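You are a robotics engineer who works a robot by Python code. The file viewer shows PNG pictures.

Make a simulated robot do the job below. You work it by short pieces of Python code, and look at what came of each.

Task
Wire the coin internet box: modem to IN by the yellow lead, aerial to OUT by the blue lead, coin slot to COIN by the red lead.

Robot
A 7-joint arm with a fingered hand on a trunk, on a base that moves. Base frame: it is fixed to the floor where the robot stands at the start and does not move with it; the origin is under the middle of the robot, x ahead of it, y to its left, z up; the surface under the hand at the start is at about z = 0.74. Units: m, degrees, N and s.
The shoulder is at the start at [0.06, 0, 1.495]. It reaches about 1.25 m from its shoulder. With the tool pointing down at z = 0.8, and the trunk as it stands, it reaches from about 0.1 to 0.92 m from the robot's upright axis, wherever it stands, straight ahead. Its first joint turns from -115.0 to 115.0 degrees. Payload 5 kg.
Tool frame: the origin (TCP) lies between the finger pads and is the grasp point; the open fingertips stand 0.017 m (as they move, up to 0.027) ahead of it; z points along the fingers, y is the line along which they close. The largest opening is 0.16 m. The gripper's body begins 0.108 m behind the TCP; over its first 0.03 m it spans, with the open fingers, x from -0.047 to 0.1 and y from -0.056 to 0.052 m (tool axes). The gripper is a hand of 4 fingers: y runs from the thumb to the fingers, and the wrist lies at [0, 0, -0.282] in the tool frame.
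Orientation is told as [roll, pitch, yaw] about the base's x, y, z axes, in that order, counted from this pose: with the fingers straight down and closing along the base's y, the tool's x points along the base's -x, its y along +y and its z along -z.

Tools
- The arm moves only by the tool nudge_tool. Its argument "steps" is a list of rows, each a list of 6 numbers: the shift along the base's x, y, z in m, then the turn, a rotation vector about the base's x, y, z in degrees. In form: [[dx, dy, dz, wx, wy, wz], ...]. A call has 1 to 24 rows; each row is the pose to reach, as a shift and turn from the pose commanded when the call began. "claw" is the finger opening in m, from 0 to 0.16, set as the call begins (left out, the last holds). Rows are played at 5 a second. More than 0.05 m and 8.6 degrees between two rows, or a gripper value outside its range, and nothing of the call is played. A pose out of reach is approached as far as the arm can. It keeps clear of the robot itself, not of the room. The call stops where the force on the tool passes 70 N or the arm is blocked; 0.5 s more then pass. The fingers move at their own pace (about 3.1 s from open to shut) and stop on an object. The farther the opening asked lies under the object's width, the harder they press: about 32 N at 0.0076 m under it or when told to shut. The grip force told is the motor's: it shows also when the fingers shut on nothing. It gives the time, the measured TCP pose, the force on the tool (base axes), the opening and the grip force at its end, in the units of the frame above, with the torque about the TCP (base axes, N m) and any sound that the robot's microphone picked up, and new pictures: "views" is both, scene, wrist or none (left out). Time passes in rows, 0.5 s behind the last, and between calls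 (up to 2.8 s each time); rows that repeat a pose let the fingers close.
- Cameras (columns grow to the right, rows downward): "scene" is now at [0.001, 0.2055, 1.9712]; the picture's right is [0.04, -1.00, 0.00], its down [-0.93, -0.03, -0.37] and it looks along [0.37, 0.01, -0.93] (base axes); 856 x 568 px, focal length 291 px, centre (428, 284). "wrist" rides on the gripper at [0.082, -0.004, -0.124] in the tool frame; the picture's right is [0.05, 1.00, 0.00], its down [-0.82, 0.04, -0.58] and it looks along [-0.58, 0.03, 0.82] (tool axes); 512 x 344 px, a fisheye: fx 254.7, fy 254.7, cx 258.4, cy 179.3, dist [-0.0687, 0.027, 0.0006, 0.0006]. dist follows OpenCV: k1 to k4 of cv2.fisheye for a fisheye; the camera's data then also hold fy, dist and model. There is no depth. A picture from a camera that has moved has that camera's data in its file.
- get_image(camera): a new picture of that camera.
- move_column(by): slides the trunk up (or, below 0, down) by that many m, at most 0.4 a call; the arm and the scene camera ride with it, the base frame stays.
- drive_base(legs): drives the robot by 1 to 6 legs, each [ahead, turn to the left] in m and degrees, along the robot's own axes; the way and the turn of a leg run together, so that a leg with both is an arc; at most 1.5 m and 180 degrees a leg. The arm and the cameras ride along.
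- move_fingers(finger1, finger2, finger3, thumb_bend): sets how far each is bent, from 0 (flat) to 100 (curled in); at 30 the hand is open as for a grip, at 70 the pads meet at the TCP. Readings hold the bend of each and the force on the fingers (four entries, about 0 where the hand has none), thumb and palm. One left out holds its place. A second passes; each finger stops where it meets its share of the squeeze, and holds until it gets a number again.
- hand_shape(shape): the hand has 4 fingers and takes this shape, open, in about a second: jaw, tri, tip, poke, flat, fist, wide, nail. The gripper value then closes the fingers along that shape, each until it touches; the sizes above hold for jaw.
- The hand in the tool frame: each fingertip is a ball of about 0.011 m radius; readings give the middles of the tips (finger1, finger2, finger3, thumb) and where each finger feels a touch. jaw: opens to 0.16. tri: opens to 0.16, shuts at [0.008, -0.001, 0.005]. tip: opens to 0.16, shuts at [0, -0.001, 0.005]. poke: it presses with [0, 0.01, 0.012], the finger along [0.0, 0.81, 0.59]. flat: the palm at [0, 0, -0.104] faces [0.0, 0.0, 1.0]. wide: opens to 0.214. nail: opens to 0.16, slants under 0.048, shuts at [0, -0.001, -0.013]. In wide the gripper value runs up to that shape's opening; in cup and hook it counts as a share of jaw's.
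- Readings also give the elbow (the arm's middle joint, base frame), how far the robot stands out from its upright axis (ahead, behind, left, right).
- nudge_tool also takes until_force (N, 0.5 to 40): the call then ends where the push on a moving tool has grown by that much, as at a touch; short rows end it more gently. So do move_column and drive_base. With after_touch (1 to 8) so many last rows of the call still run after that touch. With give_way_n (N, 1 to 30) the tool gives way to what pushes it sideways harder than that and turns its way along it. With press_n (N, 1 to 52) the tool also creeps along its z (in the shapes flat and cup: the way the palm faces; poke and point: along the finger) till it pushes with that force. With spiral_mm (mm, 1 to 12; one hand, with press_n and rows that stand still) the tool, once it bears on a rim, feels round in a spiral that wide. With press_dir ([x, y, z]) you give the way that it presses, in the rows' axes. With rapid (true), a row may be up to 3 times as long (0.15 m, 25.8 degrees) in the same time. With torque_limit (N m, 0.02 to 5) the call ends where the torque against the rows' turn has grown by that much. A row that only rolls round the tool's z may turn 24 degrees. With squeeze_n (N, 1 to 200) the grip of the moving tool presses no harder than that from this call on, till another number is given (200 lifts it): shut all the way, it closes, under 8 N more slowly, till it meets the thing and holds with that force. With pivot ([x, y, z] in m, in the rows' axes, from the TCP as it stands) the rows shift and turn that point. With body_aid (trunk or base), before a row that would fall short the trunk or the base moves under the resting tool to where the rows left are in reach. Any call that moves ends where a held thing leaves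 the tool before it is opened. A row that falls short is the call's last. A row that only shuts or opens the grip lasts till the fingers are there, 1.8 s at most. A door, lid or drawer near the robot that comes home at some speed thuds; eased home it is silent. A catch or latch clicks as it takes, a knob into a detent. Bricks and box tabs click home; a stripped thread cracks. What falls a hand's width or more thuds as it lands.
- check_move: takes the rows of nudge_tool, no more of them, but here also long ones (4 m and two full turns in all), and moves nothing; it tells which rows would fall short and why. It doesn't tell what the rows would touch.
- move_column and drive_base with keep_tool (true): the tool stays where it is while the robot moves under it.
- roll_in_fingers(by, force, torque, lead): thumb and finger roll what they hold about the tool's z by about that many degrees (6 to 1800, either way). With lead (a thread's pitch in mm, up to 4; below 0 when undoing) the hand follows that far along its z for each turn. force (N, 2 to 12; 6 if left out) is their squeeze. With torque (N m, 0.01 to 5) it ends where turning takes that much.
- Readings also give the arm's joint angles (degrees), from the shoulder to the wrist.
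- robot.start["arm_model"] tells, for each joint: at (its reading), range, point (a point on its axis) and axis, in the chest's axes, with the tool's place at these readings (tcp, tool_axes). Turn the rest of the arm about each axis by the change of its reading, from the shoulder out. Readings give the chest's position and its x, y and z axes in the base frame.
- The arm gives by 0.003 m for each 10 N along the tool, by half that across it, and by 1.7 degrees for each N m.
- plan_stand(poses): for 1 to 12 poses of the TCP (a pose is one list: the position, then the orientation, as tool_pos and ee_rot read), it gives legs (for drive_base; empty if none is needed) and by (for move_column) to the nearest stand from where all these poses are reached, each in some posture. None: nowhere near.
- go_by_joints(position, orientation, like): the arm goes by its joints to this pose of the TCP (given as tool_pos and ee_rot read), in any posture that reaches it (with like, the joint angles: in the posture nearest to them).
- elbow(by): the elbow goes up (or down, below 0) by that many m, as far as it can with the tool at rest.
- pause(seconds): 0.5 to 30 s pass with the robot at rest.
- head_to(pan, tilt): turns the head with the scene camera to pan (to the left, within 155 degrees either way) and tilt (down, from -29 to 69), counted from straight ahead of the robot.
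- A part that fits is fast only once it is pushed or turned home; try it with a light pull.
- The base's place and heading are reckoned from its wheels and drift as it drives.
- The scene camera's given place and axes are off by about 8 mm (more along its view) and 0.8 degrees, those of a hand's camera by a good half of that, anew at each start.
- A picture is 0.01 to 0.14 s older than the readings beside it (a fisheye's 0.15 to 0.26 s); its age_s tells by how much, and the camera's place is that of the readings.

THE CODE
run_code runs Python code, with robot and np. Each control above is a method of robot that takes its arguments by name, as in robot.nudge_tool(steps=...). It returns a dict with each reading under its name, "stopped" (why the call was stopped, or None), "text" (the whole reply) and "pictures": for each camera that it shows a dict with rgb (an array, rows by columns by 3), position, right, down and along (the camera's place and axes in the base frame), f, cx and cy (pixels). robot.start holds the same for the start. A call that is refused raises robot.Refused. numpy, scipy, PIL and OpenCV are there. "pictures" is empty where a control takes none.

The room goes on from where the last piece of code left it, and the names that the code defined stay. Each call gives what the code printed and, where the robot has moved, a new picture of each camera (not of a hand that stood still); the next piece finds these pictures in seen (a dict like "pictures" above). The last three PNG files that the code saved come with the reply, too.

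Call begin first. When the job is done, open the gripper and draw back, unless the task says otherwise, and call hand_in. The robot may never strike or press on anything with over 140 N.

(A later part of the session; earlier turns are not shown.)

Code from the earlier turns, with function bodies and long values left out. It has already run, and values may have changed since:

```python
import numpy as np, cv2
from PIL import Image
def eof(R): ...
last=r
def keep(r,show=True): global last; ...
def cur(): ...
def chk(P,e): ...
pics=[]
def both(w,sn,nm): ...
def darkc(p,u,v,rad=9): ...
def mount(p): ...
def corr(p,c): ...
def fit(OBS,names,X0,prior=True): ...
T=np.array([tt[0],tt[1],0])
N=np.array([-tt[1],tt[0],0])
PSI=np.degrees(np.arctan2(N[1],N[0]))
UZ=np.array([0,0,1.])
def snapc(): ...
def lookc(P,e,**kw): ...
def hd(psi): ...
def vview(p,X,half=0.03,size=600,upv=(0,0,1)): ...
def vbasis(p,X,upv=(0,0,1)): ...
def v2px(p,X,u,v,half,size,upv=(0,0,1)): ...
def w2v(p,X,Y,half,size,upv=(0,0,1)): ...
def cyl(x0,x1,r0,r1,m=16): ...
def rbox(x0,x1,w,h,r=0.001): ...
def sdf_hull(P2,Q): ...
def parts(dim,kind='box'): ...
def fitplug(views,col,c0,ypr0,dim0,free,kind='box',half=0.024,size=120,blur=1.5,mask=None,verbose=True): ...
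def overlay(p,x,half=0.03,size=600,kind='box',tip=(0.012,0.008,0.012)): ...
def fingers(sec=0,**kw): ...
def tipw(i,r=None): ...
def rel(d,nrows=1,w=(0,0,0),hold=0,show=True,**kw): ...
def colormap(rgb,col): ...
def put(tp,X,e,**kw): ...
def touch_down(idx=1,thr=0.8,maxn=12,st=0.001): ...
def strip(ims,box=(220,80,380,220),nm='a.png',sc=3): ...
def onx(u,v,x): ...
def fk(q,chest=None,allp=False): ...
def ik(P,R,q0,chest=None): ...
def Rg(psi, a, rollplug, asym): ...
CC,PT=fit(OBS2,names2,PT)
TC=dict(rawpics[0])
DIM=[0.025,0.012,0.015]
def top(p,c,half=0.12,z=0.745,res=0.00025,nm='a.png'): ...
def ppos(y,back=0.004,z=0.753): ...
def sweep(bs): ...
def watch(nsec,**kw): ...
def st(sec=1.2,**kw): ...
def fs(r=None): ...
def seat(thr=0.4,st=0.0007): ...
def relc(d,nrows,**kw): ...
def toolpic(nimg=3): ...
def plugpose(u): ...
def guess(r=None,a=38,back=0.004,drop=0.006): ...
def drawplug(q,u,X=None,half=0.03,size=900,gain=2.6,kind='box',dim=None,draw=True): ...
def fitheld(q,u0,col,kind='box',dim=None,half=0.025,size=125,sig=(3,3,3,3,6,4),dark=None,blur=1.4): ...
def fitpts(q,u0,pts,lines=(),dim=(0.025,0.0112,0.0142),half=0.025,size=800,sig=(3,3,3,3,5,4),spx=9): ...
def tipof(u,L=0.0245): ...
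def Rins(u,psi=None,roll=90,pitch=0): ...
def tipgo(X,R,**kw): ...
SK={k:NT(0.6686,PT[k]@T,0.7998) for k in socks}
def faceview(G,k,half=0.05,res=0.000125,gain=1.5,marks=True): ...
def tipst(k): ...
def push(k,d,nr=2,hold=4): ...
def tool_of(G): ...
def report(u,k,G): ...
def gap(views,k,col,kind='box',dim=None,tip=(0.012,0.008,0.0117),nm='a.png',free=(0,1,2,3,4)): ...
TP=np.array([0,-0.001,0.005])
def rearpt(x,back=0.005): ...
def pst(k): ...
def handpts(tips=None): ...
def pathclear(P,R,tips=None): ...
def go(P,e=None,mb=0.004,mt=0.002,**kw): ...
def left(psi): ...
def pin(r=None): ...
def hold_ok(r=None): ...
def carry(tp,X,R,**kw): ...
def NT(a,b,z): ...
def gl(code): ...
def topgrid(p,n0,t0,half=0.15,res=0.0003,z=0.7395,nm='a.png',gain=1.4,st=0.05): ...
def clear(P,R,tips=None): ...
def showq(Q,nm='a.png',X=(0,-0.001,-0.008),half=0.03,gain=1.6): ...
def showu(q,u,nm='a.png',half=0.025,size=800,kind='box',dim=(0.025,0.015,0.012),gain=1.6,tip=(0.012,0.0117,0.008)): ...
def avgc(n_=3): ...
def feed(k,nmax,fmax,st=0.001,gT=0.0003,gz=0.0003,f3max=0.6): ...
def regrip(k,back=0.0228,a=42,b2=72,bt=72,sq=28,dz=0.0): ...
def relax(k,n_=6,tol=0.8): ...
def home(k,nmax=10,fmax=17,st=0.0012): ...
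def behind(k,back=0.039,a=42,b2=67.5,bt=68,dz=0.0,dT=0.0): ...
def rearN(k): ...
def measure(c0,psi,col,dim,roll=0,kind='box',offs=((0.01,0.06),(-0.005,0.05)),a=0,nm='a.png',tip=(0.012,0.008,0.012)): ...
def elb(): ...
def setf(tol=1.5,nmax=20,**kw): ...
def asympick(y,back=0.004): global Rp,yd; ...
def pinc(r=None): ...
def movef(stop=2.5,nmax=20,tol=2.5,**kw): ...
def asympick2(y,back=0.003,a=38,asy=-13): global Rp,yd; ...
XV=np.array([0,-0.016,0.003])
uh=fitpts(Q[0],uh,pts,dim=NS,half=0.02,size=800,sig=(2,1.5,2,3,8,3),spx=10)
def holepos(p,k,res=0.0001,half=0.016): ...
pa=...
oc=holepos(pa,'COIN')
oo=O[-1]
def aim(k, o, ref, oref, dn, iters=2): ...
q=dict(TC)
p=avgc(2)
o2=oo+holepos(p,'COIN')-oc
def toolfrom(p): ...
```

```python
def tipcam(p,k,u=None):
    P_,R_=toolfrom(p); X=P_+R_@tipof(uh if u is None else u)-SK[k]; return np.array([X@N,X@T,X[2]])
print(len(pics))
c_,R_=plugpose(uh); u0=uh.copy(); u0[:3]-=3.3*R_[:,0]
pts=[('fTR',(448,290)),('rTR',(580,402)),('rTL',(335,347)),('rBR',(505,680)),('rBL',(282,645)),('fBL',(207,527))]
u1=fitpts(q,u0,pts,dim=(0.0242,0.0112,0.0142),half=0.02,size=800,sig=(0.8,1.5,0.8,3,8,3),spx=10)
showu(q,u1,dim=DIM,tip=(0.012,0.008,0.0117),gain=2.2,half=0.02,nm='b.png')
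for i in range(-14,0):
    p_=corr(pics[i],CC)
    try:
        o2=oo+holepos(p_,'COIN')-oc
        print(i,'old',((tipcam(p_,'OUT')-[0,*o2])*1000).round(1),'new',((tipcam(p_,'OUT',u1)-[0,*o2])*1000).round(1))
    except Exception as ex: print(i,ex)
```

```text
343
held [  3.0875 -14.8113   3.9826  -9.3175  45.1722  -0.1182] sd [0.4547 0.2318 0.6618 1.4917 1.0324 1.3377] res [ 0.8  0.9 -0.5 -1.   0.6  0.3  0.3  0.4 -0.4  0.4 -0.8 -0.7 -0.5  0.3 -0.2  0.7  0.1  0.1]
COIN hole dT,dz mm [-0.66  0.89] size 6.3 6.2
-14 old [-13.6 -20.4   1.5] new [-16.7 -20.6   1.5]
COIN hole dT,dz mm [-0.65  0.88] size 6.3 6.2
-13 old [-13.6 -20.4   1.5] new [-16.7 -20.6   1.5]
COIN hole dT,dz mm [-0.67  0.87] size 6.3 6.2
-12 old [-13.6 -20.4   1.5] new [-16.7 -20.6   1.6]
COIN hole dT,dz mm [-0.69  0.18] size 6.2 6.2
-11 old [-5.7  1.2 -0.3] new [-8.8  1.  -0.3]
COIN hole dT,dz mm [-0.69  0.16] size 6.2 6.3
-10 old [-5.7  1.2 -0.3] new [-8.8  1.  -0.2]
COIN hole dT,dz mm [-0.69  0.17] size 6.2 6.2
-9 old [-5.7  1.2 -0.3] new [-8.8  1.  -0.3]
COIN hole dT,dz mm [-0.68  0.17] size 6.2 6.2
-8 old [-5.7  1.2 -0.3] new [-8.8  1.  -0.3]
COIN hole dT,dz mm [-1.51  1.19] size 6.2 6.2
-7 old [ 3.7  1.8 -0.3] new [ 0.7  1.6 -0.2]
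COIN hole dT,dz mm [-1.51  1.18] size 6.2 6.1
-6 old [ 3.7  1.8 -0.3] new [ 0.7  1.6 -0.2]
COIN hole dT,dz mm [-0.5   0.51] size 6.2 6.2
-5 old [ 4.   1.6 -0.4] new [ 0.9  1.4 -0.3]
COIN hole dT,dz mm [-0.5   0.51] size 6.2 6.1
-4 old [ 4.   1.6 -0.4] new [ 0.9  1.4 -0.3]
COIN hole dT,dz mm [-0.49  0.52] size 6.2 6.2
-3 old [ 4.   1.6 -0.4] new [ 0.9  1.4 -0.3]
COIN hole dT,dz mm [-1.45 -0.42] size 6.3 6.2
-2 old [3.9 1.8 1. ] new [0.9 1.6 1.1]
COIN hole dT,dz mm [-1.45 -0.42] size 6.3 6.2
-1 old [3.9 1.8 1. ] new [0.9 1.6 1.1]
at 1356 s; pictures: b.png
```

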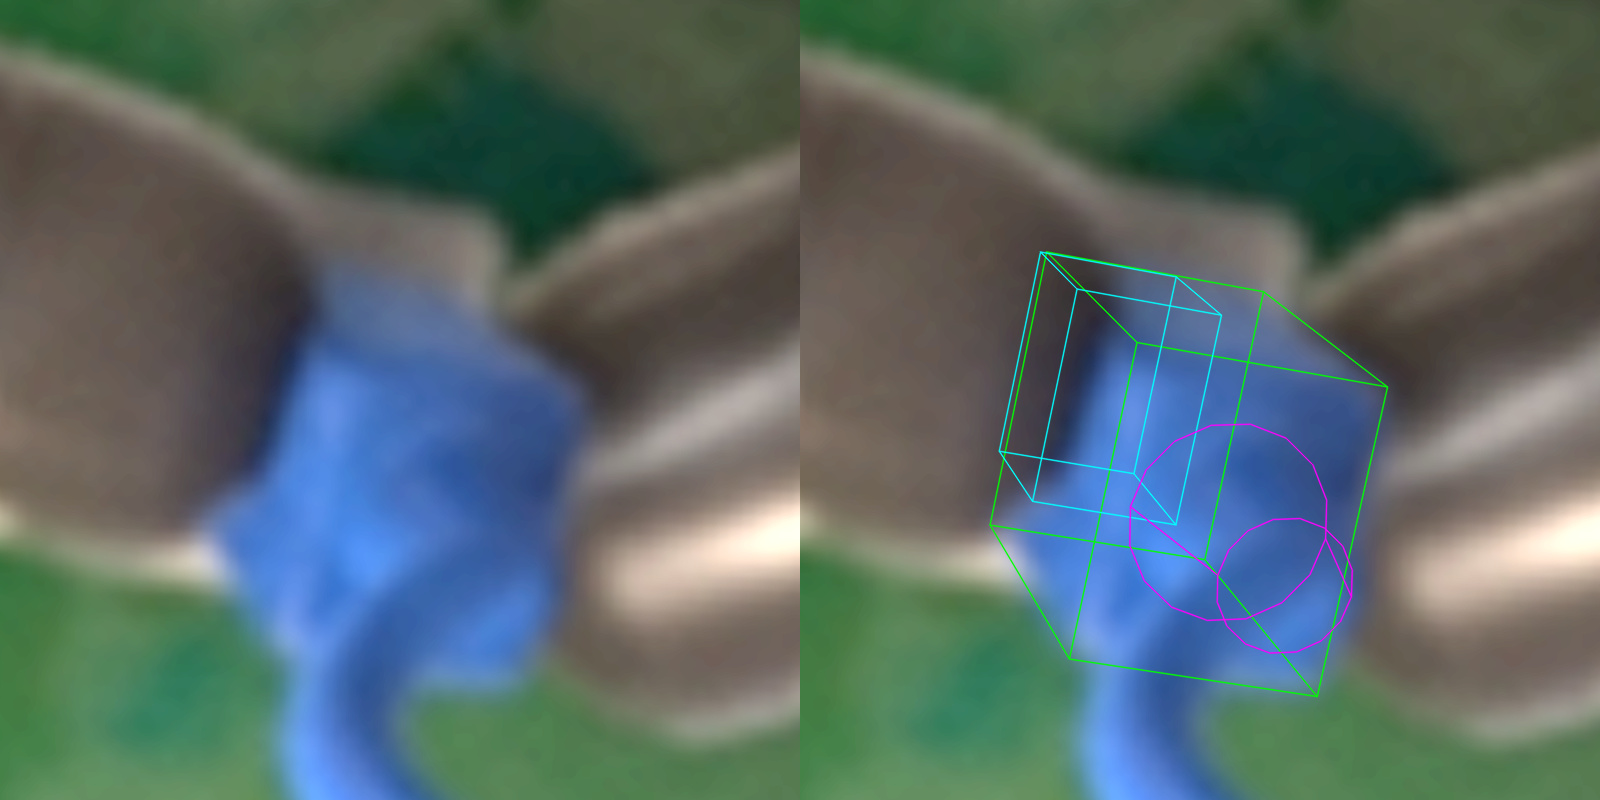

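```python
uh=u1
def servo(k,o,ref,oref,dn,iters=4,tol=0.0004,bias=(0,0)):
    for i in range(iters):
        keep(robot.pause(seconds=0.5),False); p=avgc(2); o2=o+holepos(p,ref)-oref
        m=tipcam(p,k)-[0,*o2]-[0,*bias]; print('   miss N,T,z mm',(m*1000).round(2))
        if np.abs(m[1:]).max()<tol and (dn is None or abs(m[0]+dn)<0.0015): return m
        if np.abs(m[1:]).max()>0.03: raise RuntimeError('bad')
        if i<iters-1: rel(-T*m[1]-UZ*m[2]+(0 if dn is None else N*(-dn-m[0])),max(2,int(np.abs(m[1:]).max()/0.003)),hold=4,show=False)
    return m
push('OUT',-N*0.003,nr=2,hold=1)
P,R=cur(); put(tipof(uh),P+R@tipof(uh),Rins(uh,roll=90),show=False)
servo('OUT',oo,'COIN',oc,0.002,iters=5)
F=feed('OUT',12,5.5)
servo('OUT',oo,'COIN',oc,None,iters=1)
```

```text
tip rel socket N,T,z mm -4.3 -0.8 0.8  F N,T,z 0.5 0.2 0.2  M -0.01 0.01 -0.01 ff [0.0, 9.8, 0.0, 0.0, 9.9, 0.0] snd []
COIN hole dT,dz mm [-2.25 -0.71] size 6.3 6.2
   miss N,T,z mm [-4.27  1.32  1.26]
COIN hole dT,dz mm [-0.5  -1.02] size 6.3 6.2
   miss N,T,z mm [-0.75  0.17  0.24]
 tip rel socket N,T,z mm -0.5 -1.8 -0.5  F N,T,z 0.1 -0.0 0.2  M 0.01 -0.01 0.02 ff [0.1, 9.8, 0.1, 0.1, 9.9, 0.0] snd []
 tip rel socket N,T,z mm 0.2 -2.8 -0.7  F N,T,z -0.3 0.1 -0.0  M -0.02 -0.0 0.0 ff [0.1, 9.6, 0.0, 0.0, 9.9, 0.0] snd []
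 tip rel socket N,T,z mm 1.6 -2.5 -0.6  F N,T,z -0.1 -0.0 -0.7  M -0.01 -0.01 -0.02 ff [0.1, 9.1, 0.1, 0.1, 10.6, 0.0] snd []
 tip rel socket N,T,z mm 2.3 -1.5 -1.6  F N,T,z -1.3 -0.6 -1.0  M 0.0 -0.05 -0.01 ff [0.0, 9.3, 0.1, 0.0, 10.2, 0.0] snd []
 tip rel socket N,T,z mm 3.2 -1.6 -1.4  F N,T,z -2.1 -0.8 -0.6  M 0.02 -0.02 0.0 ff [0.0, 9.6, 0.0, 0.1, 10.1, 0.0] snd []
 tip rel socket N,T,z mm 4.3 -1.0 -0.8  F N,T,z -2.6 -0.4 -1.6  M -0.02 -0.06 0.02 ff [0.1, 9.2, 0.1, 0.1, 10.7, 0.0] snd []
 tip rel socket N,T,z mm 5.0 -1.6 -1.5  F N,T,z -3.5 -0.2 -0.6  M -0.01 -0.04 -0.03 ff [0.1, 9.9, 0.0, 0.0, 10.5, 0.1] snd []
 tip rel socket N,T,z mm 6.3 -1.0 -0.7  F N,T,z -3.4 -0.1 -0.2  M 0.02 -0.06 0.0 ff [0.1, 10.1, 0.0, 0.0, 10.4, 0.0] snd []
 tip rel socket N,T,z mm 7.3 -1.1 -1.0  F N,T,z -3.1 0.1 0.4  M -0.01 -0.06 0.01 ff [0.1, 10.5, 0.1, 0.0, 10.3, 0.0] snd []
 tip rel socket N,T,z mm 7.3 -1.1 -1.0  F N,T,z -3.3 -0.4 0.0  M -0.01 -0.05 -0.01 ff [0.0, 10.6, 0.1, 0.0, 10.3, 0.0] snd []
 tip rel socket N,T,z mm 9.7 -0.9 -0.2  F N,T,z -5.1 -0.1 0.0  M 0.02 -0.05 0.02 ff [0.1, 10.7, 0.0, 0.1, 10.4, 0.1] snd []
 tip rel socket N,T,z mm 7.9 -1.8 0.2  F N,T,z -6.9 -0.4 1.2  M -0.01 -0.05 -0.02 ff [0.0, 11.6, 0.1, 0.0, 10.5, 0.0] snd []
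COIN hole dT,dz mm [-0.86  0.08] size 6.4 6.2
   miss N,T,z mm [ 8.09  0.93 -1.08]
at 1371 s; pictures: scene, wrist
```

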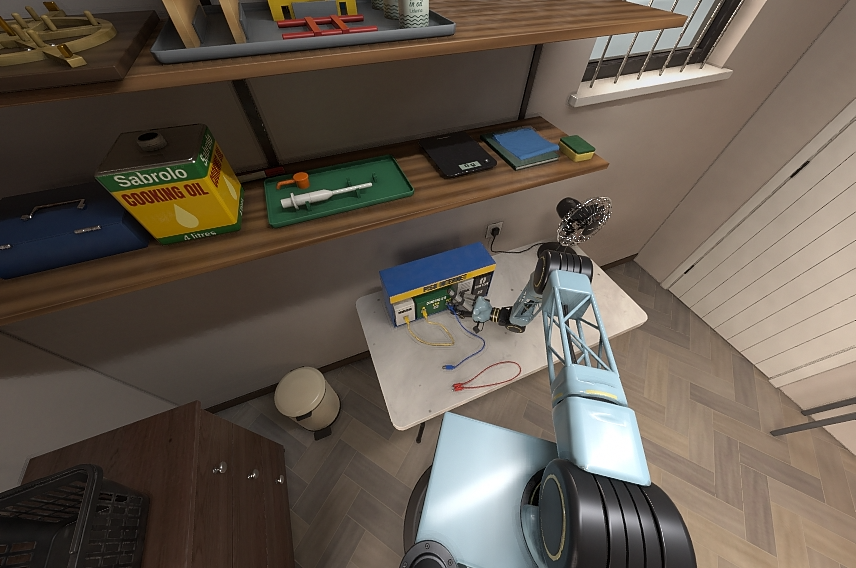

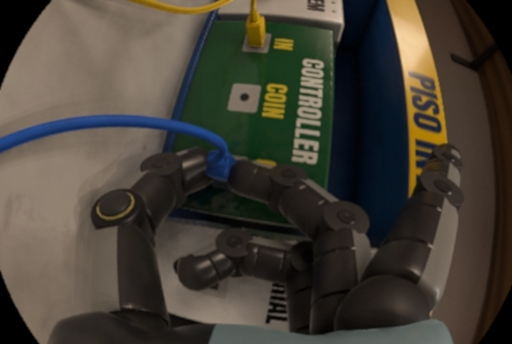

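```python
def unload(k,tol=1.0):
    for i in range(6):
        F=np.array(last.get('mean force') or last['contact_force'])
        if -F@N<tol: break
        push(k,-N*min(0.002,max(0.0006,-0.0004*(F@N))),nr=1,hold=3)
def slipoff(k,d):
    unload(k)
    for sq in (5,2,1):
        rel([0,0,0],hold=4,squeeze_n=sq,show=False); tipst(k)
    for i in range(5):
        push(k,d*0.002-N*0.0004,nr=1,hold=1)
    fs()
slipoff('OUT',T)
Q=[toolpic(2)]; showq(Q,X=XV,gain=2.0)
```

```text
tip rel socket N,T,z mm 8.6 -2.8 -2.0  F N,T,z -2.7 0.4 0.1  M -0.01 -0.04 0.01 ff [0.1, 10.7, 0.1, 0.0, 10.5, 0.1] snd []
 tip rel socket N,T,z mm 8.4 -2.7 -2.0  F N,T,z -1.3 -0.3 0.0  M -0.04 -0.01 0.01 ff [0.0, 10.4, 0.0, 0.1, 10.1, 0.0] snd []
 tip rel socket N,T,z mm 8.4 -2.8 -2.1  F N,T,z -1.3 -0.5 0.9  M 0.01 -0.01 -0.01 ff [0.1, 10.5, 0.0, 0.0, 9.9, 0.0] snd []
 tip rel socket N,T,z mm 8.3 -1.3 -2.3  F N,T,z 1.3 -0.0 0.7  M -0.03 0.02 0.03 ff [0.0, 10.1, 0.0, 0.0, 9.3, 0.0] snd []
 tip rel socket N,T,z mm 7.8 -1.2 -2.8  F N,T,z 0.8 0.2 -0.1  M 0.0 0.03 -0.05 ff [0.0, 5.1, 0.0, 0.0, 5.4, 0.1] snd []
 tip rel socket N,T,z mm 7.8 -1.2 -2.7  F N,T,z 0.1 -0.0 -0.5  M -0.01 0.0 -0.02 ff [0.0, 1.7, 0.1, 0.1, 2.3, 0.0] snd []
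 tip rel socket N,T,z mm 7.1 -1.6 -1.2  F N,T,z -0.4 0.5 -0.2  M 0.0 -0.05 -0.03 ff [0.0, 1.2, 0.0, 0.0, 1.3, 0.0] snd []
 tip rel socket N,T,z mm 7.8 0.1 -1.3  F N,T,z 0.0 -0.2 -0.6  M -0.01 -0.02 0.0 ff [0.1, 0.7, 0.1, 0.0, 0.7, 0.0] snd []
 tip rel socket N,T,z mm 5.9 1.6 -1.4  F N,T,z -0.1 -0.6 0.1  M -0.0 0.05 -0.02 ff [0.0, 0.9, 0.0, 0.1, 0.8, 0.1] snd []
 tip rel socket N,T,z mm 4.4 3.1 -0.3  F N,T,z -0.4 -0.9 1.2  M 0.04 0.0 -0.02 ff [0.0, 1.0, 0.1, 0.1, 0.8, 0.0] snd []
 tip rel socket N,T,z mm 5.4 6.2 -1.5  F N,T,z -0.5 -0.8 -0.2  M -0.02 0.01 0.04 ff [0.2, 0.7, 0.1, 0.0, 0.5, 0.0] snd []
 tip rel socket N,T,z mm 5.1 8.0 -1.2  F N,T,z 0.0 0.0 -0.1  M -0.0 0.04 0.0 ff [0.0, 0.4, 0.0, 0.0, 0.3, 0.1] snd []
    stopped in row 2: the held thing left the tool; the commanded pose is now the measured one
 bend [0.0, 75.0, 100.0, 61.0] ff [0.0, 0.4, 0.0, 0.0, 0.3, 0.1] f2 [-0.0005  0.0009 -0.0039] th [-0.0001 -0.0317  0.0046] dist 0.0337 ang -14.6 touch None gf 0.0 F [0.0, 0.0, -0.1]
at 1381 s; pictures: scene, wrist, a.png
```

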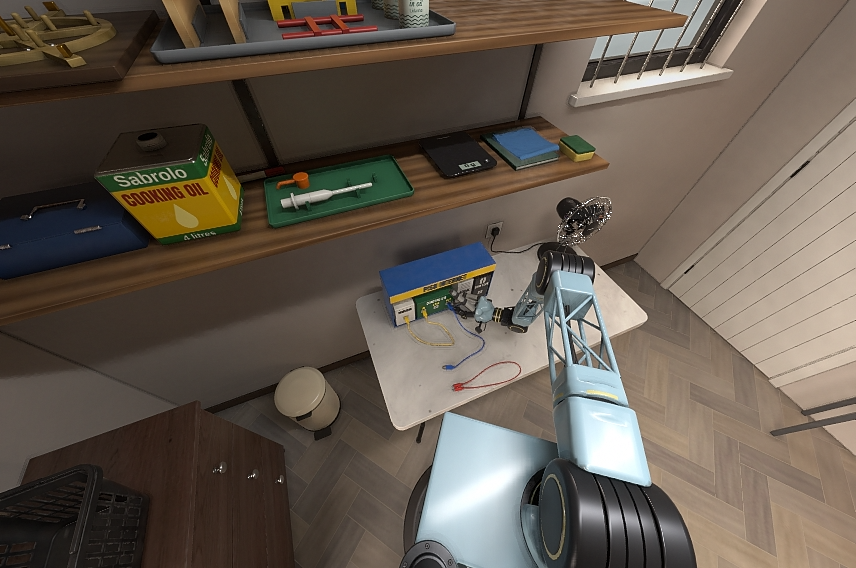

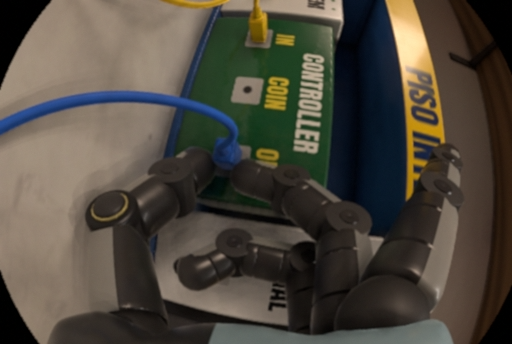

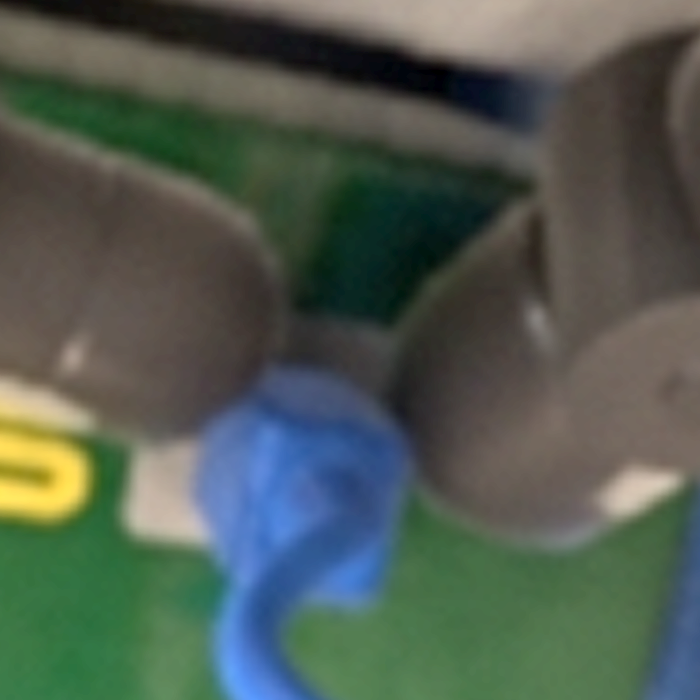

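```python
rel(T*0.012-N*0.002,4,show=False); rel(T*0.02-N*0.02+UZ*0.015,4,show=False,squeeze_n=28)
P,R=cur(); X=P+R@TP
put(TP,X+UZ*0.05-N*0.02,R,show=False)
put(TP,SK['OUT']-N*0.07+UZ*0.07+T*0.03,Rg(PSI,38,45,0),show=False)
put(TP,SK['OUT']-N*0.07+UZ*0.06,Rg(PSI,25,0,0),show=False)
setf(finger1=56,finger2=60,finger3=100,thumb_bend=59,tol=2.1)
def inspect_plug(k,col,kind='box',dim=None,poses=((PSI,10,0.06,0.04),(PSI-25,20,0.07,0.05)),nm='a.png'):
    V=[]
    for ps,a,dn,dz in poses:
        put(TP,SK[k]-N*dn+UZ*dz,Rg(ps,a,0,0),show=False); keep(robot.pause(seconds=0.6),False); V.append(avgc(2))
    x=gap(V[:1],k,col,nm=None,free=(0,1),kind=kind,dim=dim)
    Image.fromarray(np.hstack([np.clip(vview(p,SK[k]-N*0.015,0.035,600)*1.7,0,255).astype(np.uint8) for p in V])).save(nm)
    return x,V
x,V=inspect_plug('OUT','blue'); elb()
```

```text
setf 3 calls
 bend [54.0, 60.0, 100.0, 59.0] ff [0.0, 0.0, 0.1, 0.0, 0.0, 0.0] f2 [0.     0.0293 0.006 ] th [ 0.0006 -0.0348  0.004 ] dist 0.0641 ang 1.8 touch None gf 0.1 F [-0.5, 1.2, 0.6]
fit c [580.0048 309.7506 799.8   ] ypr [37.648  0.    90.   ] dim [25. 12. 15.] rms 0.24838250097568285
OUT shoulder N,T,z mm -7.7 0.0 0.0 yaw 0.0
elbow N,T,z 0.408 -0.106 1.536 joints [-46.7, 66.9, -24.5, 107.3, -51.5, -17.1, -9.9]
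at 1396 s; pictures: scene, wrist, a.png
```

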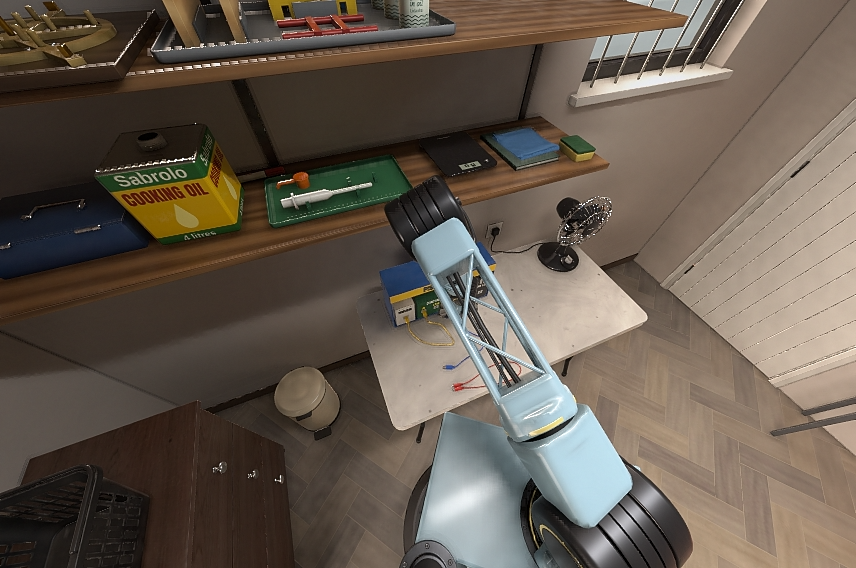

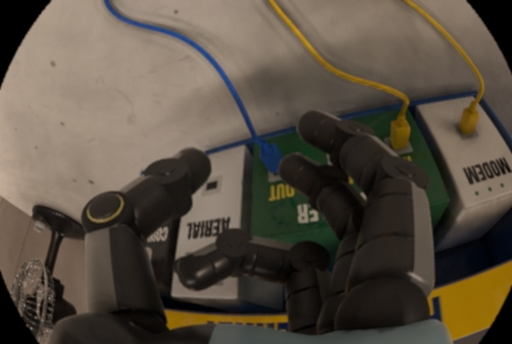

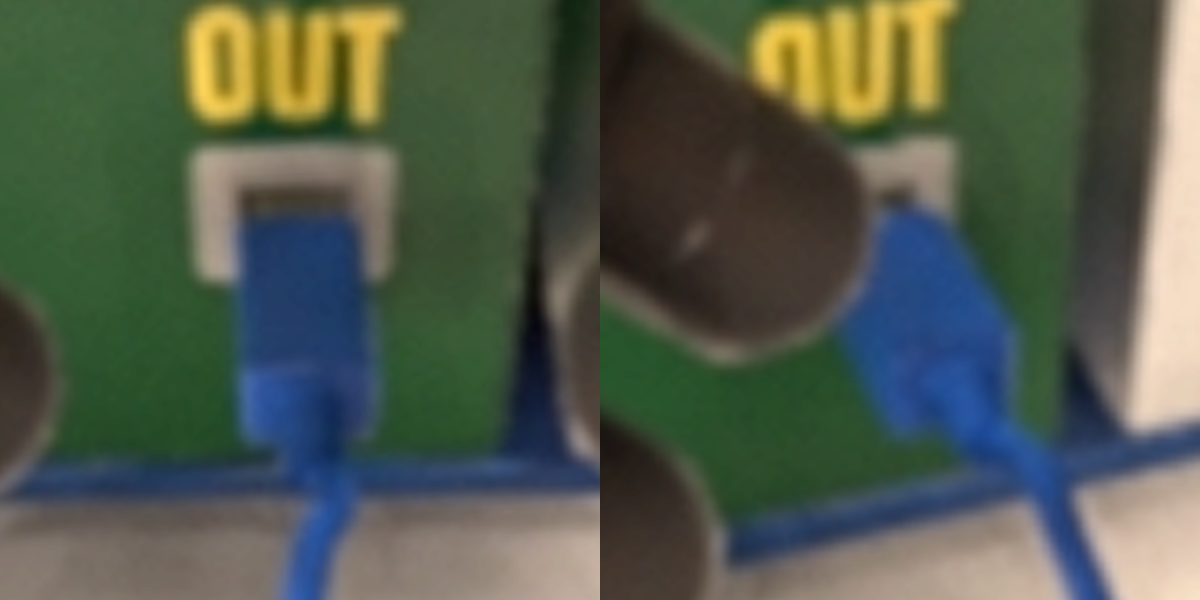

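```python
def behind(k,back=0.043,a=42,b2=68.5,bt=69.5,dz=0.0012,dT=0.0005):
    R=Rg(PSI,a,0,0); X=SK[k]-N*back+UZ*dz+T*dT
    put(TP,X-R[:,2]*0.03,R,show=False)
    r=put(TP,X,R,step=0.005,until_force=3,show=False); print(r['stopped']); rel([0,0,0],hold=2,show=False,squeeze_n=28); pst(k)
    q=toolpic(2)
    fingers(0,finger2=b2); fingers(0.3,thumb_bend=bt); fs(); pst(k)
    return [q,toolpic(2)]
def home2(k,nmax=22,fmax=19,st=0.0012):
    for i in range(nmax):
        F=np.array(last.get('mean force') or last['contact_force'])
        d=N*st+T*np.clip(0.0002*(F@T),-0.0004,0.0004)*(abs(F@T)>1.2)+UZ*np.clip(0.0002*F[2],-0.0004,0.0004)*(abs(F[2])>1.5)
        rel(d,1,hold=2,show=False); F=pst(k); print('      touch N',rearN(k))
        if 'heard' in last['text'] or -F@N>fmax or last['finger forces'][2]>1 or last['finger forces'][0]>1: break
Q=behind('OUT'); showq(Q,X=(0,-0.001,0.005),gain=2.2)
```

```text
None
 pinch N,T,z mm -43.2 -0.6 -0.7  F N,T,z -0.2 -0.1 0.1  M -0.02 -0.0 0.02 ff [0.1, 0.0, 0.0, 0.1, 0.0, 0.0] w 0.064 []
bend [56.0, 68.0, 100.0, 59.0] ff [0.0, 0.0, 0.1, 0.1, 0.1, 0.0] tips [[0.03, 0.0389, 0.0061], [0.0004, 0.0152, 0.0061], [-0.0303, -0.0248, -0.0525], [0.0006, -0.0348, 0.004]] w 0.0639 gf 0.0
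Traceback (most recent call last):
  File "code173", line 15, in <module>
    Q=behind('OUT'); showq(Q,X=(0,-0.001,0.005),gain=2.2)
  File "code173", line 7, in behind
    fingers(0,finger2=b2); fingers(0.3,thumb_bend=bt); fs(); pst(k)
                           ~~~~~~~^^^^^^^^^^^^^^^^^^^
  File "code20", line 4, in fingers
    if sec: r=robot.pause(seconds=sec)
              ~~~~~~~~~~~^^^^^^^^^^^^^
Refused: 0.3 is not a number from 0.5 to 30
at 1402 s; pictures: scene, wrist
```

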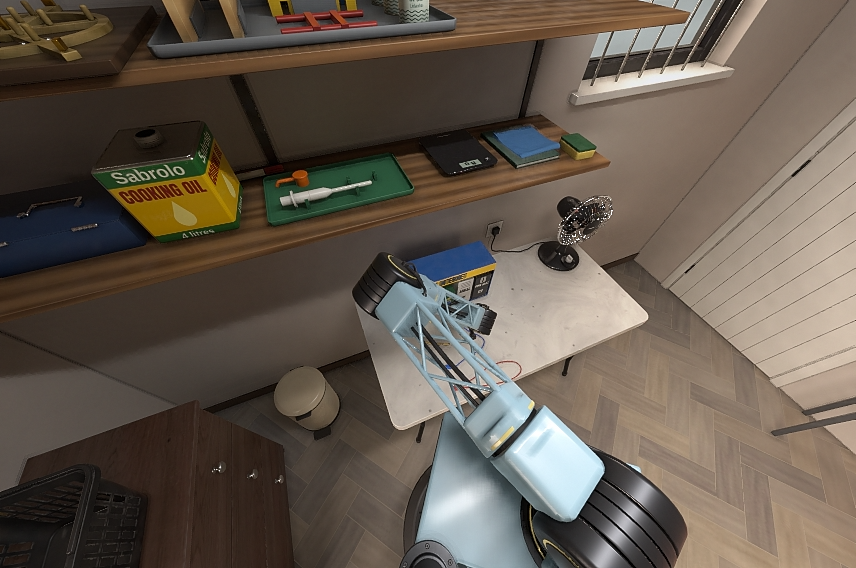

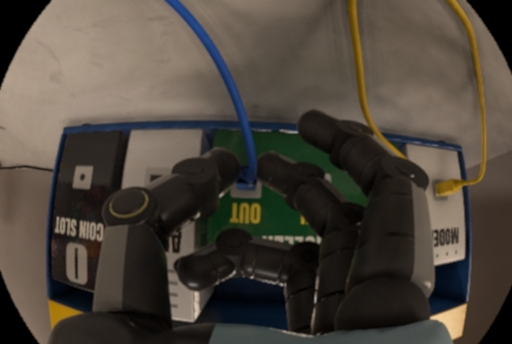

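```python
def behind(k,back=0.043,a=42,b2=68.5,bt=69.5,dz=0.0012,dT=0.0005):
    R=Rg(PSI,a,0,0); X=SK[k]-N*back+UZ*dz+T*dT
    put(TP,X-R[:,2]*0.03,R,show=False)
    r=put(TP,X,R,step=0.005,until_force=3,show=False); print(r['stopped']); rel([0,0,0],hold=2,show=False,squeeze_n=28); pst(k)
    q=toolpic(2)
    fingers(0,finger2=b2); fingers(0.5,thumb_bend=bt); fs(); pst(k)
    return [q,toolpic(2)]
keep(robot.pause(seconds=0.5),False); fs()
rel(UZ*0.0015,1,hold=2,show=False)
Q=[toolpic(2)]
home2('OUT'); fs()
Q.append(toolpic(1)); showq(Q,X=(0,-0.001,0.005),gain=2.2)
```

```text
bend [56.0, 68.0, 100.0, 69.0] ff [0.0, 0.1, 0.1, 0.1, 0.0, 0.0] f2 [0.0004 0.0152 0.0061] th [ 0.0003 -0.0148  0.004 ] dist 0.0301 ang 4.0 touch None gf 0.1 F [0.1, -0.9, -1.2]
 pinch N,T,z mm -40.7 -0.2 1.5  F N,T,z 0.1 0.1 0.1  M 0.06 -0.01 -0.01 ff [0.0, 0.1, 0.0, 0.1, 0.0, 0.1] w 0.0465 []
Traceback (most recent call last):
  File "code174", line 12, in <module>
    home2('OUT'); fs()
    ~~~~~^^^^^^^
  File "code173", line 13, in home2
    rel(d,1,hold=2,show=False); F=pst(k); print('      touch N',rearN(k))
                                                                ~~~~~^^^
  File "code127", line 3, in rearN
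    P,R=cur(); return [round(float((P+R@np.array(tc)-SK[k])@N)*1000,1) for tc in (last['touch'] or []) if tc is not None]
                                                                                  ~~~~^^^^^^^^^
KeyError: 'touch'
at 1408 s; pictures: scene, wrist
```

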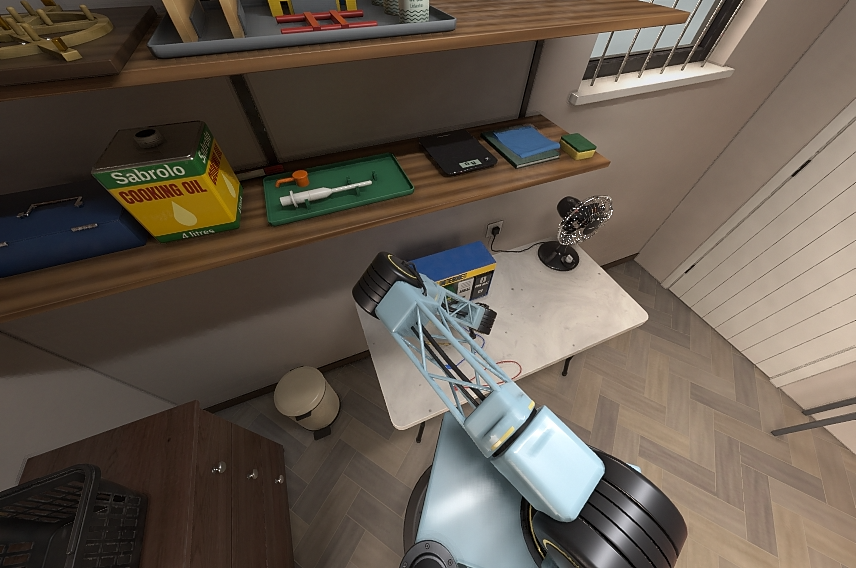

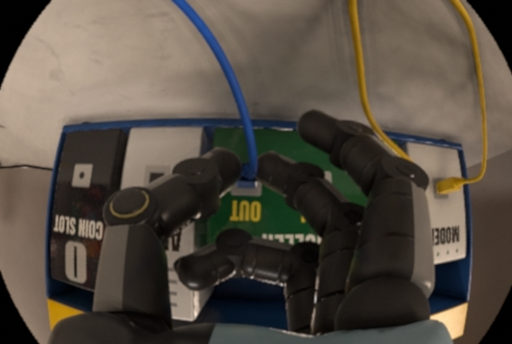

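```python
def rearN(k):
    P,R=cur(); return [round(float((P+R@np.array(tc)-SK[k])@N)*1000,1) for tc in (last.get('touch') or []) if tc is not None]
home2('OUT'); fs()
Q.append(toolpic(1)); showq(Q,X=(0,-0.001,0.005),gain=2.2)
```

```text
pinch N,T,z mm -39.3 -0.8 2.3  F N,T,z 0.2 0.0 0.1  M 0.01 0.02 0.02 ff [0.0, 0.1, 0.0, 0.1, 0.0, 0.0] w 0.0465 []
      touch N []
 pinch N,T,z mm -38.5 -0.2 1.8  F N,T,z -0.3 -0.5 0.3  M 0.01 -0.01 -0.02 ff [0.0, 0.3, 0.0, 0.0, 0.2, 0.0] w 0.0465 []
      touch N []
 pinch N,T,z mm -37.2 -0.2 2.0  F N,T,z -1.2 -0.4 0.2  M 0.0 0.0 0.02 ff [0.0, 0.6, 0.1, 0.0, 0.7, 0.1] w 0.0465 []
      touch N [-29.3, -29.8]
 pinch N,T,z mm -37.6 0.6 1.2  F N,T,z -3.5 0.1 0.3  M 0.03 -0.01 -0.01 ff [0.0, 1.9, 0.0, 0.1, 1.3, 0.0] w 0.0464 []
      touch N [-30.8, -30.3]
 pinch N,T,z mm -36.8 0.1 1.3  F N,T,z -3.8 0.0 0.6  M -0.01 -0.01 0.04 ff [0.0, 2.8, 0.0, 0.0, 4.1, 0.0] w 0.0462 []
      touch N [-29.5, -30.8]
 pinch N,T,z mm -36.6 -0.0 1.3  F N,T,z -5.0 0.2 0.4  M -0.03 0.02 0.01 ff [0.1, 3.6, 0.1, 0.0, 4.6, 0.1] w 0.0461 []
      touch N [-30.1, -29.6]
 pinch N,T,z mm -32.7 -0.4 1.3  F N,T,z -3.9 0.2 0.1  M -0.0 -0.03 0.04 ff [0.0, 3.6, 0.0, 0.1, 1.9, 0.1] w 0.0483 []
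      touch N [-27.6, -28.7]
 pinch N,T,z mm -32.5 0.8 3.4  F N,T,z -5.8 0.3 0.2  M -0.03 0.01 0.02 ff [0.0, 2.9, 0.0, 0.0, 5.3, 0.0] w 0.0473 []
      touch N [-28.4, -28.5]
 pinch N,T,z mm -32.3 0.9 3.4  F N,T,z -5.4 0.7 -0.1  M 0.01 -0.02 -0.04 ff [0.1, 2.9, 0.1, 0.1, 5.7, 0.0] w 0.0473 []
      touch N [-28.2, -29.1]
 pinch N,T,z mm -31.2 0.4 2.4  F N,T,z -8.6 0.5 0.6  M 0.03 -0.05 -0.02 ff [0.0, 6.0, 0.0, 0.0, 7.8, 0.0] w 0.048 []
      touch N [-29.4, -27.4]
 pinch N,T,z mm -31.4 0.7 2.8  F N,T,z -9.4 0.9 0.8  M 0.01 -0.03 -0.08 ff [0.0, 6.7, 0.0, 0.0, 10.2, 0.0] w 0.049 []
      touch N [-28.8, -28.2]
 pinch N,T,z mm -25.5 -0.6 2.2  F N,T,z -5.5 1.5 0.3  M -0.02 0.01 0.0 ff [0.0, 2.6, 0.0, 0.1, 3.7, 0.0] w 0.0485 []
      touch N [-24.6, -26.5]
 pinch N,T,z mm -25.6 -1.2 2.4  F N,T,z -3.0 -0.3 0.5  M 0.0 -0.04 -0.01 ff [0.1, 6.3, 0.0, 0.0, 5.6, 0.0] w 0.0491 []
      touch N [-23.4, -27.2]
 pinch N,T,z mm -25.2 -1.0 2.2  F N,T,z -4.8 -1.1 0.4  M 0.04 -0.04 0.05 ff [0.1, 7.2, 0.0, 0.0, 6.3, 0.1] w 0.0495 []
      touch N [-23.9, -27.0]
 pinch N,T,z mm -25.0 -0.2 0.7  F N,T,z -6.4 -1.5 -0.1  M -0.01 -0.01 0.04 ff [0.1, 7.8, 0.0, 0.1, 6.4, 0.0] w 0.0493 []
      touch N [-23.5, -26.1]
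 pinch N,T,z mm -23.4 -0.5 3.5  F N,T,z -4.7 -1.0 0.7  M 0.01 0.01 0.02 ff [0.1, 7.1, 0.0, 0.0, 6.0, 0.0] w 0.0496 []
      touch N [-21.6, -24.9]
 pinch N,T,z mm -23.3 -0.5 3.6  F N,T,z -5.9 -1.4 0.1  M 0.02 -0.02 0.02 ff [0.1, 7.1, 0.1, 0.0, 5.8, 0.0] w 0.0496 []
      touch N [-21.9, -24.0]
 pinch N,T,z mm -20.7 0.1 2.0  F N,T,z -6.2 -0.7 -0.1  M 0.02 -0.01 0.03 ff [0.0, 7.2, 0.1, 0.0, 6.5, 0.0] w 0.0496 []
      touch N [-19.7, -21.2]
 pinch N,T,z mm -19.6 -0.6 2.0  F N,T,z -6.4 -0.2 0.2  M 0.02 0.01 0.01 ff [0.0, 7.2, 0.0, 0.0, 6.6, 0.0] w 0.0494 []
      touch N [-18.9, -20.3]
 pinch N,T,z mm -18.7 0.0 2.3  F N,T,z -6.9 -0.9 0.3  M 0.04 -0.02 0.03 ff [0.1, 7.5, 0.0, 0.0, 6.3, 0.1] w 0.0494 []
      touch N [-17.1, -19.3]
 pinch N,T,z mm -18.0 -0.1 2.3  F N,T,z -6.7 -1.1 0.0  M -0.01 -0.01 0.02 ff [0.0, 7.3, 0.0, 0.1, 6.5, 0.0] w 0.0494 []
      touch N [-16.5, -18.9]
 pinch N,T,z mm -16.3 -0.7 2.5  F N,T,z -6.7 -1.4 0.0  M 0.02 -0.02 0.05 ff [0.0, 8.0, 0.0, 0.0, 6.6, 0.0] w 0.0494 []
      touch N [-14.9, -16.8]
 bend [56.0, 68.0, 100.0, 66.0] ff [0.0, 8.0, 0.0, 0.0, 6.6, 0.0] f2 [0.0006 0.0149 0.0074] th [ 0.0005 -0.0186  0.003 ] dist 0.0338 ang 7.5 touch [None, [-0.0003, 0.007, 0.0067], None, [0.0, -0.0082, 0.0043]] gf 7.2 F [-6.6, -3.3, 0.8]
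at 1425 s; pictures: scene, wrist, a.png
```

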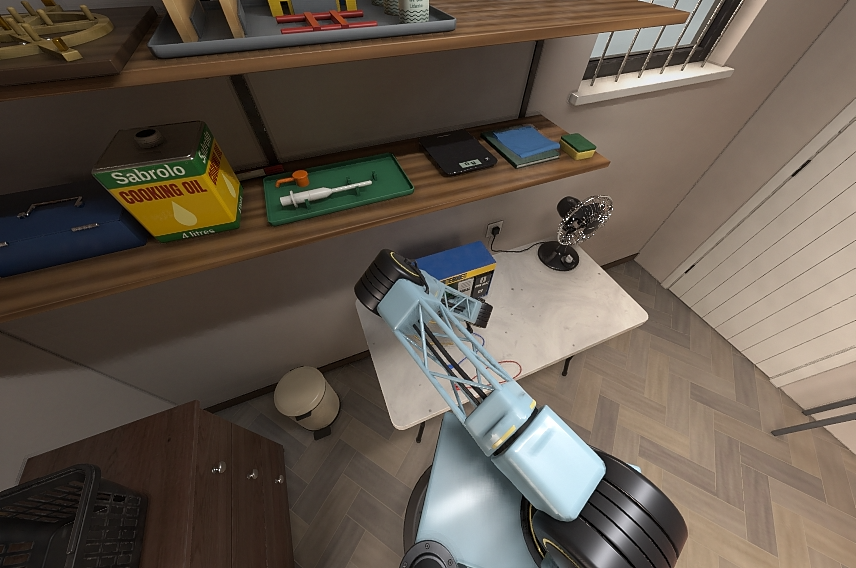

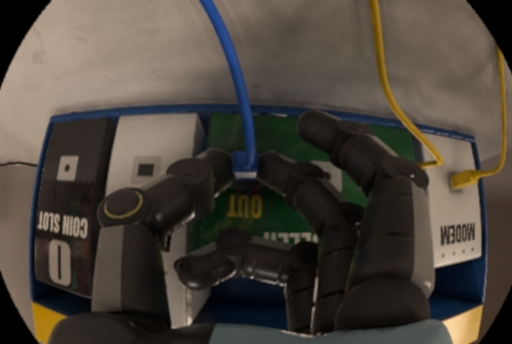

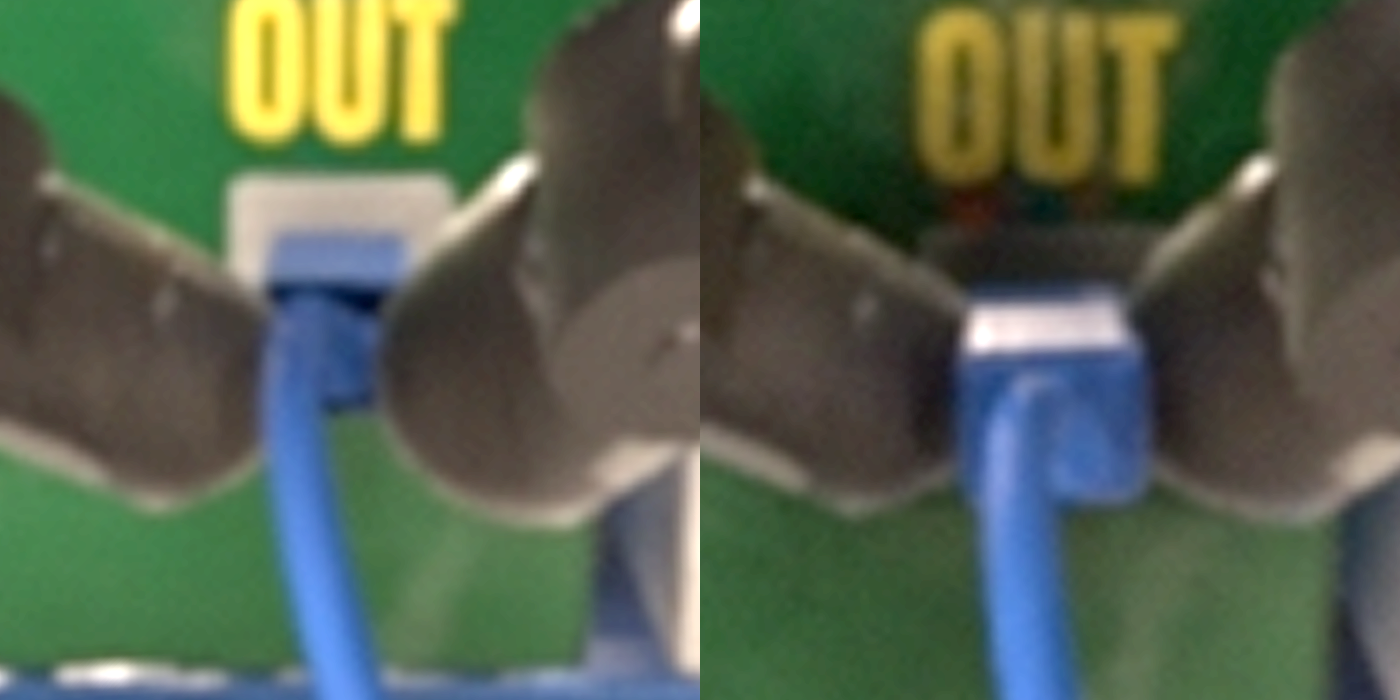

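```python
unload('OUT')
fingers(0,finger2=64,thumb_bend=64); fingers(0.5,finger2=63,thumb_bend=63)
R=Rg(PSI,42,0,0); X=SK['OUT']-N*0.0225+UZ*0.0005
put(TP,X,R,step=0.003,show=False); rel([0,0,0],hold=2,show=False,squeeze_n=200); pst('OUT')
Q=[toolpic(2)]
fingers(0,finger2=66); fingers(0,thumb_bend=66); pst('OUT')
for b in (68,69.5,70.5):
    fingers(0.5,finger2=b,thumb_bend=b); fs(); F=pst('OUT')
    if abs(F@T)>5: break
Q.append(toolpic(2)); showq(Q,X=(0,-0.001,0.005),gain=2.2)
```

```text
tip rel socket N,T,z mm 4.7 10.3 -0.0  F N,T,z -3.6 -1.6 -0.5  M 0.04 -0.01 0.03 ff [0.0, 7.3, 0.0, 0.0, 6.2, 0.0] snd []
 tip rel socket N,T,z mm 4.4 10.4 -0.0  F N,T,z -1.3 -1.9 0.1  M 0.02 -0.03 0.03 ff [0.1, 7.4, 0.0, 0.0, 5.3, 0.0] snd []
 tip rel socket N,T,z mm 3.1 10.9 -0.5  F N,T,z 1.6 -1.4 0.4  M 0.02 0.0 0.01 ff [0.0, 6.8, 0.0, 0.0, 4.9, 0.1] snd []
bend [56.0, 64.0, 100.0, 63.0] ff [0.1, 0.0, 0.1, 0.0, 0.0, 0.0] tips [[0.03, 0.0389, 0.0061], [0.001, 0.0227, 0.0061], [-0.0303, -0.0248, -0.0525], [0.0005, -0.0264, 0.0038]] w 0.0562 gf 0.0
bend [56.0, 63.0, 100.0, 63.0] ff [0.0, 0.1, 0.1, 0.0, 0.0, 0.1] tips [[0.03, 0.0389, 0.0061], [0.0, 0.025, 0.0054], [-0.0303, -0.0248, -0.0525], [0.0005, -0.0264, 0.0038]] w 0.0566 gf 0.1
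Traceback (most recent call last):
  File "code176", line 5, in <module>
    put(TP,X,R,step=0.003,show=False); rel([0,0,0],hold=2,show=False,squeeze_n=200); pst('OUT')
    ~~~^^^^^^^^^^^^^^^^^^^^^^^^^^^^^^
  File "code25", line 13, in put
    return go(np.array(X)-R@tp,R,**kw)
  File "code75", line 28, in go
    if b[0]<mb or tb[0]<mt: raise RuntimeError('too near: box %s table %s'%(b,tb))
                            ^^^^^^^^^^^^^^^^^^^^^^^^^^^^^^^^^^^^^^^^^^^^^^^^^^^^^^
RuntimeError: too near: box (0.0033, 'f2') table (0.0284, 'f1')
at 1430 s; pictures: scene, wrist
```

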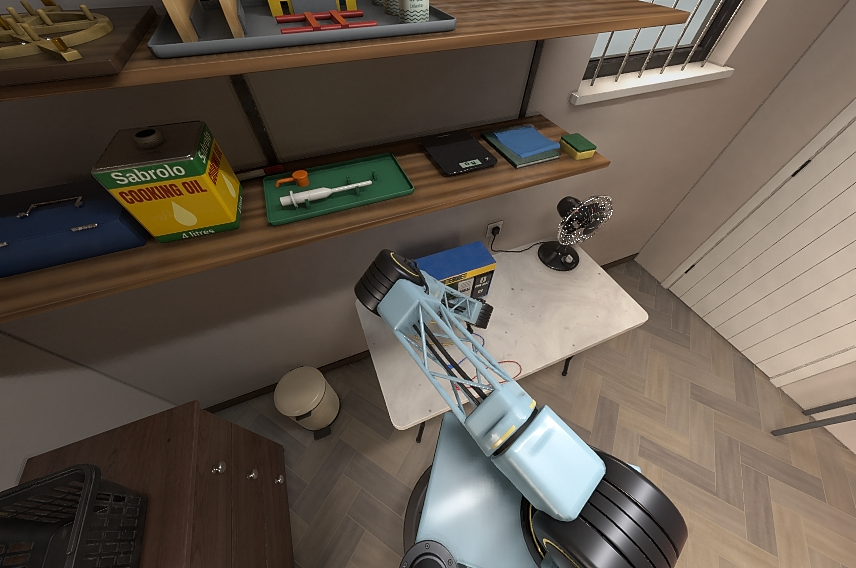

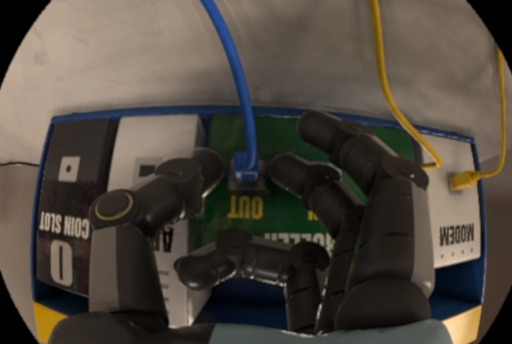

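```python
put(TP,X,R,step=0.003,show=False,mb=0.0); rel([0,0,0],hold=2,show=False,squeeze_n=200); pst('OUT')
Q=[toolpic(2)]
fingers(0,finger2=66); fingers(0,thumb_bend=66); pst('OUT')
for b in (68,69.5,70.5):
    fingers(0.5,finger2=b,thumb_bend=b); fs(); F=pst('OUT')
    if abs(F@T)>5: break
Q.append(toolpic(2)); showq(Q,X=(0,-0.001,0.005),gain=2.2)
```

```text
pinch N,T,z mm -24.3 0.3 1.3  F N,T,z -0.1 0.0 0.1  M 0.0 0.0 0.0 ff [0.0, 0.0, 0.1, 0.1, 0.1, 0.1] w 0.0566 []
bend [56.0, 66.0, 100.0, 63.0] ff [0.0, 0.1, 0.1, 0.0, 0.1, 0.0] tips [[0.03, 0.0389, 0.0061], [0.0, 0.0189, 0.0064], [-0.0303, -0.0248, -0.0525], [0.0005, -0.0264, 0.0038]] w 0.0566 gf 0.0
bend [56.0, 66.0, 100.0, 65.0] ff [0.0, 0.0, 0.0, 0.0, 0.0, 0.0] tips [[0.03, 0.0389, 0.0061], [0.0, 0.0189, 0.0064], [-0.0303, -0.0248, -0.0525], [-0.0005, -0.0205, 0.0043]] w 0.0523 gf 0.1
 pinch N,T,z mm -24.2 0.3 1.1  F N,T,z 0.1 -0.0 0.1  M 0.01 0.02 0.03 ff [0.0, 0.0, 0.0, 0.0, 0.0, 0.0] w 0.0523 []
bend [56.0, 67.0, 100.0, 68.0] ff [0.0, 7.7, 0.0, 0.0, 7.4, 0.1] tips [[0.03, 0.0389, 0.0061], [0.0001, 0.0159, 0.0074], [-0.0303, -0.0248, -0.0525], [0.0002, -0.0174, 0.0039]] w 0.0488 gf 7.8
 bend [56.0, 67.0, 100.0, 68.0] ff [0.0, 7.7, 0.0, 0.0, 7.4, 0.1] f2 [0.0001 0.0159 0.0074] th [ 0.0002 -0.0174  0.0039] dist 0.0335 ang 6.0 touch [None, [0.0001, 0.008, 0.0072], None, [0.0003, -0.0066, 0.0042]] gf 7.8 F [-0.5, -1.0, 0.1]
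 pinch N,T,z mm -24.4 0.1 1.2  F N,T,z -1.0 -0.2 0.1  M -0.01 0.01 0.06 ff [0.0, 7.7, 0.0, 0.0, 7.4, 0.1] w 0.0488 []
bend [56.0, 66.0, 100.0, 70.0] ff [0.1, 11.4, 0.0, 0.0, 13.4, 0.0] tips [[0.03, 0.0389, 0.0061], [0.0, 0.016, 0.0087], [-0.0303, -0.0248, -0.0525], [0.0001, -0.0156, 0.0058]] w 0.0466 gf 12.5
 bend [56.0, 66.0, 100.0, 70.0] ff [0.1, 11.4, 0.0, 0.0, 13.4, 0.0] f2 [0.     0.016  0.0087] th [ 0.0001 -0.0156  0.0058] dist 0.0317 ang 5.2 touch [None, [0.0005, 0.0093, 0.0077], None, [-0.0003, -0.0053, 0.006]] gf 12.5 F [-0.9, -3.5, 0.8]
 pinch N,T,z mm -25.1 1.6 3.2  F N,T,z -2.5 1.6 1.4  M -0.0 -0.01 -0.01 ff [0.1, 11.4, 0.0, 0.0, 13.4, 0.0] w 0.0466 []
bend [56.0, 65.0, 100.0, 69.0] ff [0.0, 9.6, 0.0, 0.0, 13.5, 0.0] tips [[0.03, 0.0389, 0.0061], [0.0002, 0.0192, 0.0088], [-0.0303, -0.0248, -0.0525], [-0.0001, -0.0142, 0.0029]] w 0.0457 gf 11.4
 bend [56.0, 65.0, 100.0, 69.0] ff [0.0, 9.6, 0.0, 0.0, 13.5, 0.0] f2 [0.0002 0.0192 0.0088] th [-0.0001 -0.0142  0.0029] dist 0.0339 ang 10.0 touch [None, [0.0002, 0.011, 0.0082], None, [-0.0011, -0.0037, 0.0043]] gf 11.4 F [2.6, -3.1, 0.5]
 pinch N,T,z mm -23.2 0.4 0.1  F N,T,z 0.1 3.9 0.1  M 0.07 -0.01 0.03 ff [0.0, 9.6, 0.0, 0.0, 13.5, 0.0] w 0.0457 []
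at 1438 s; pictures: scene, wrist, a.png
```

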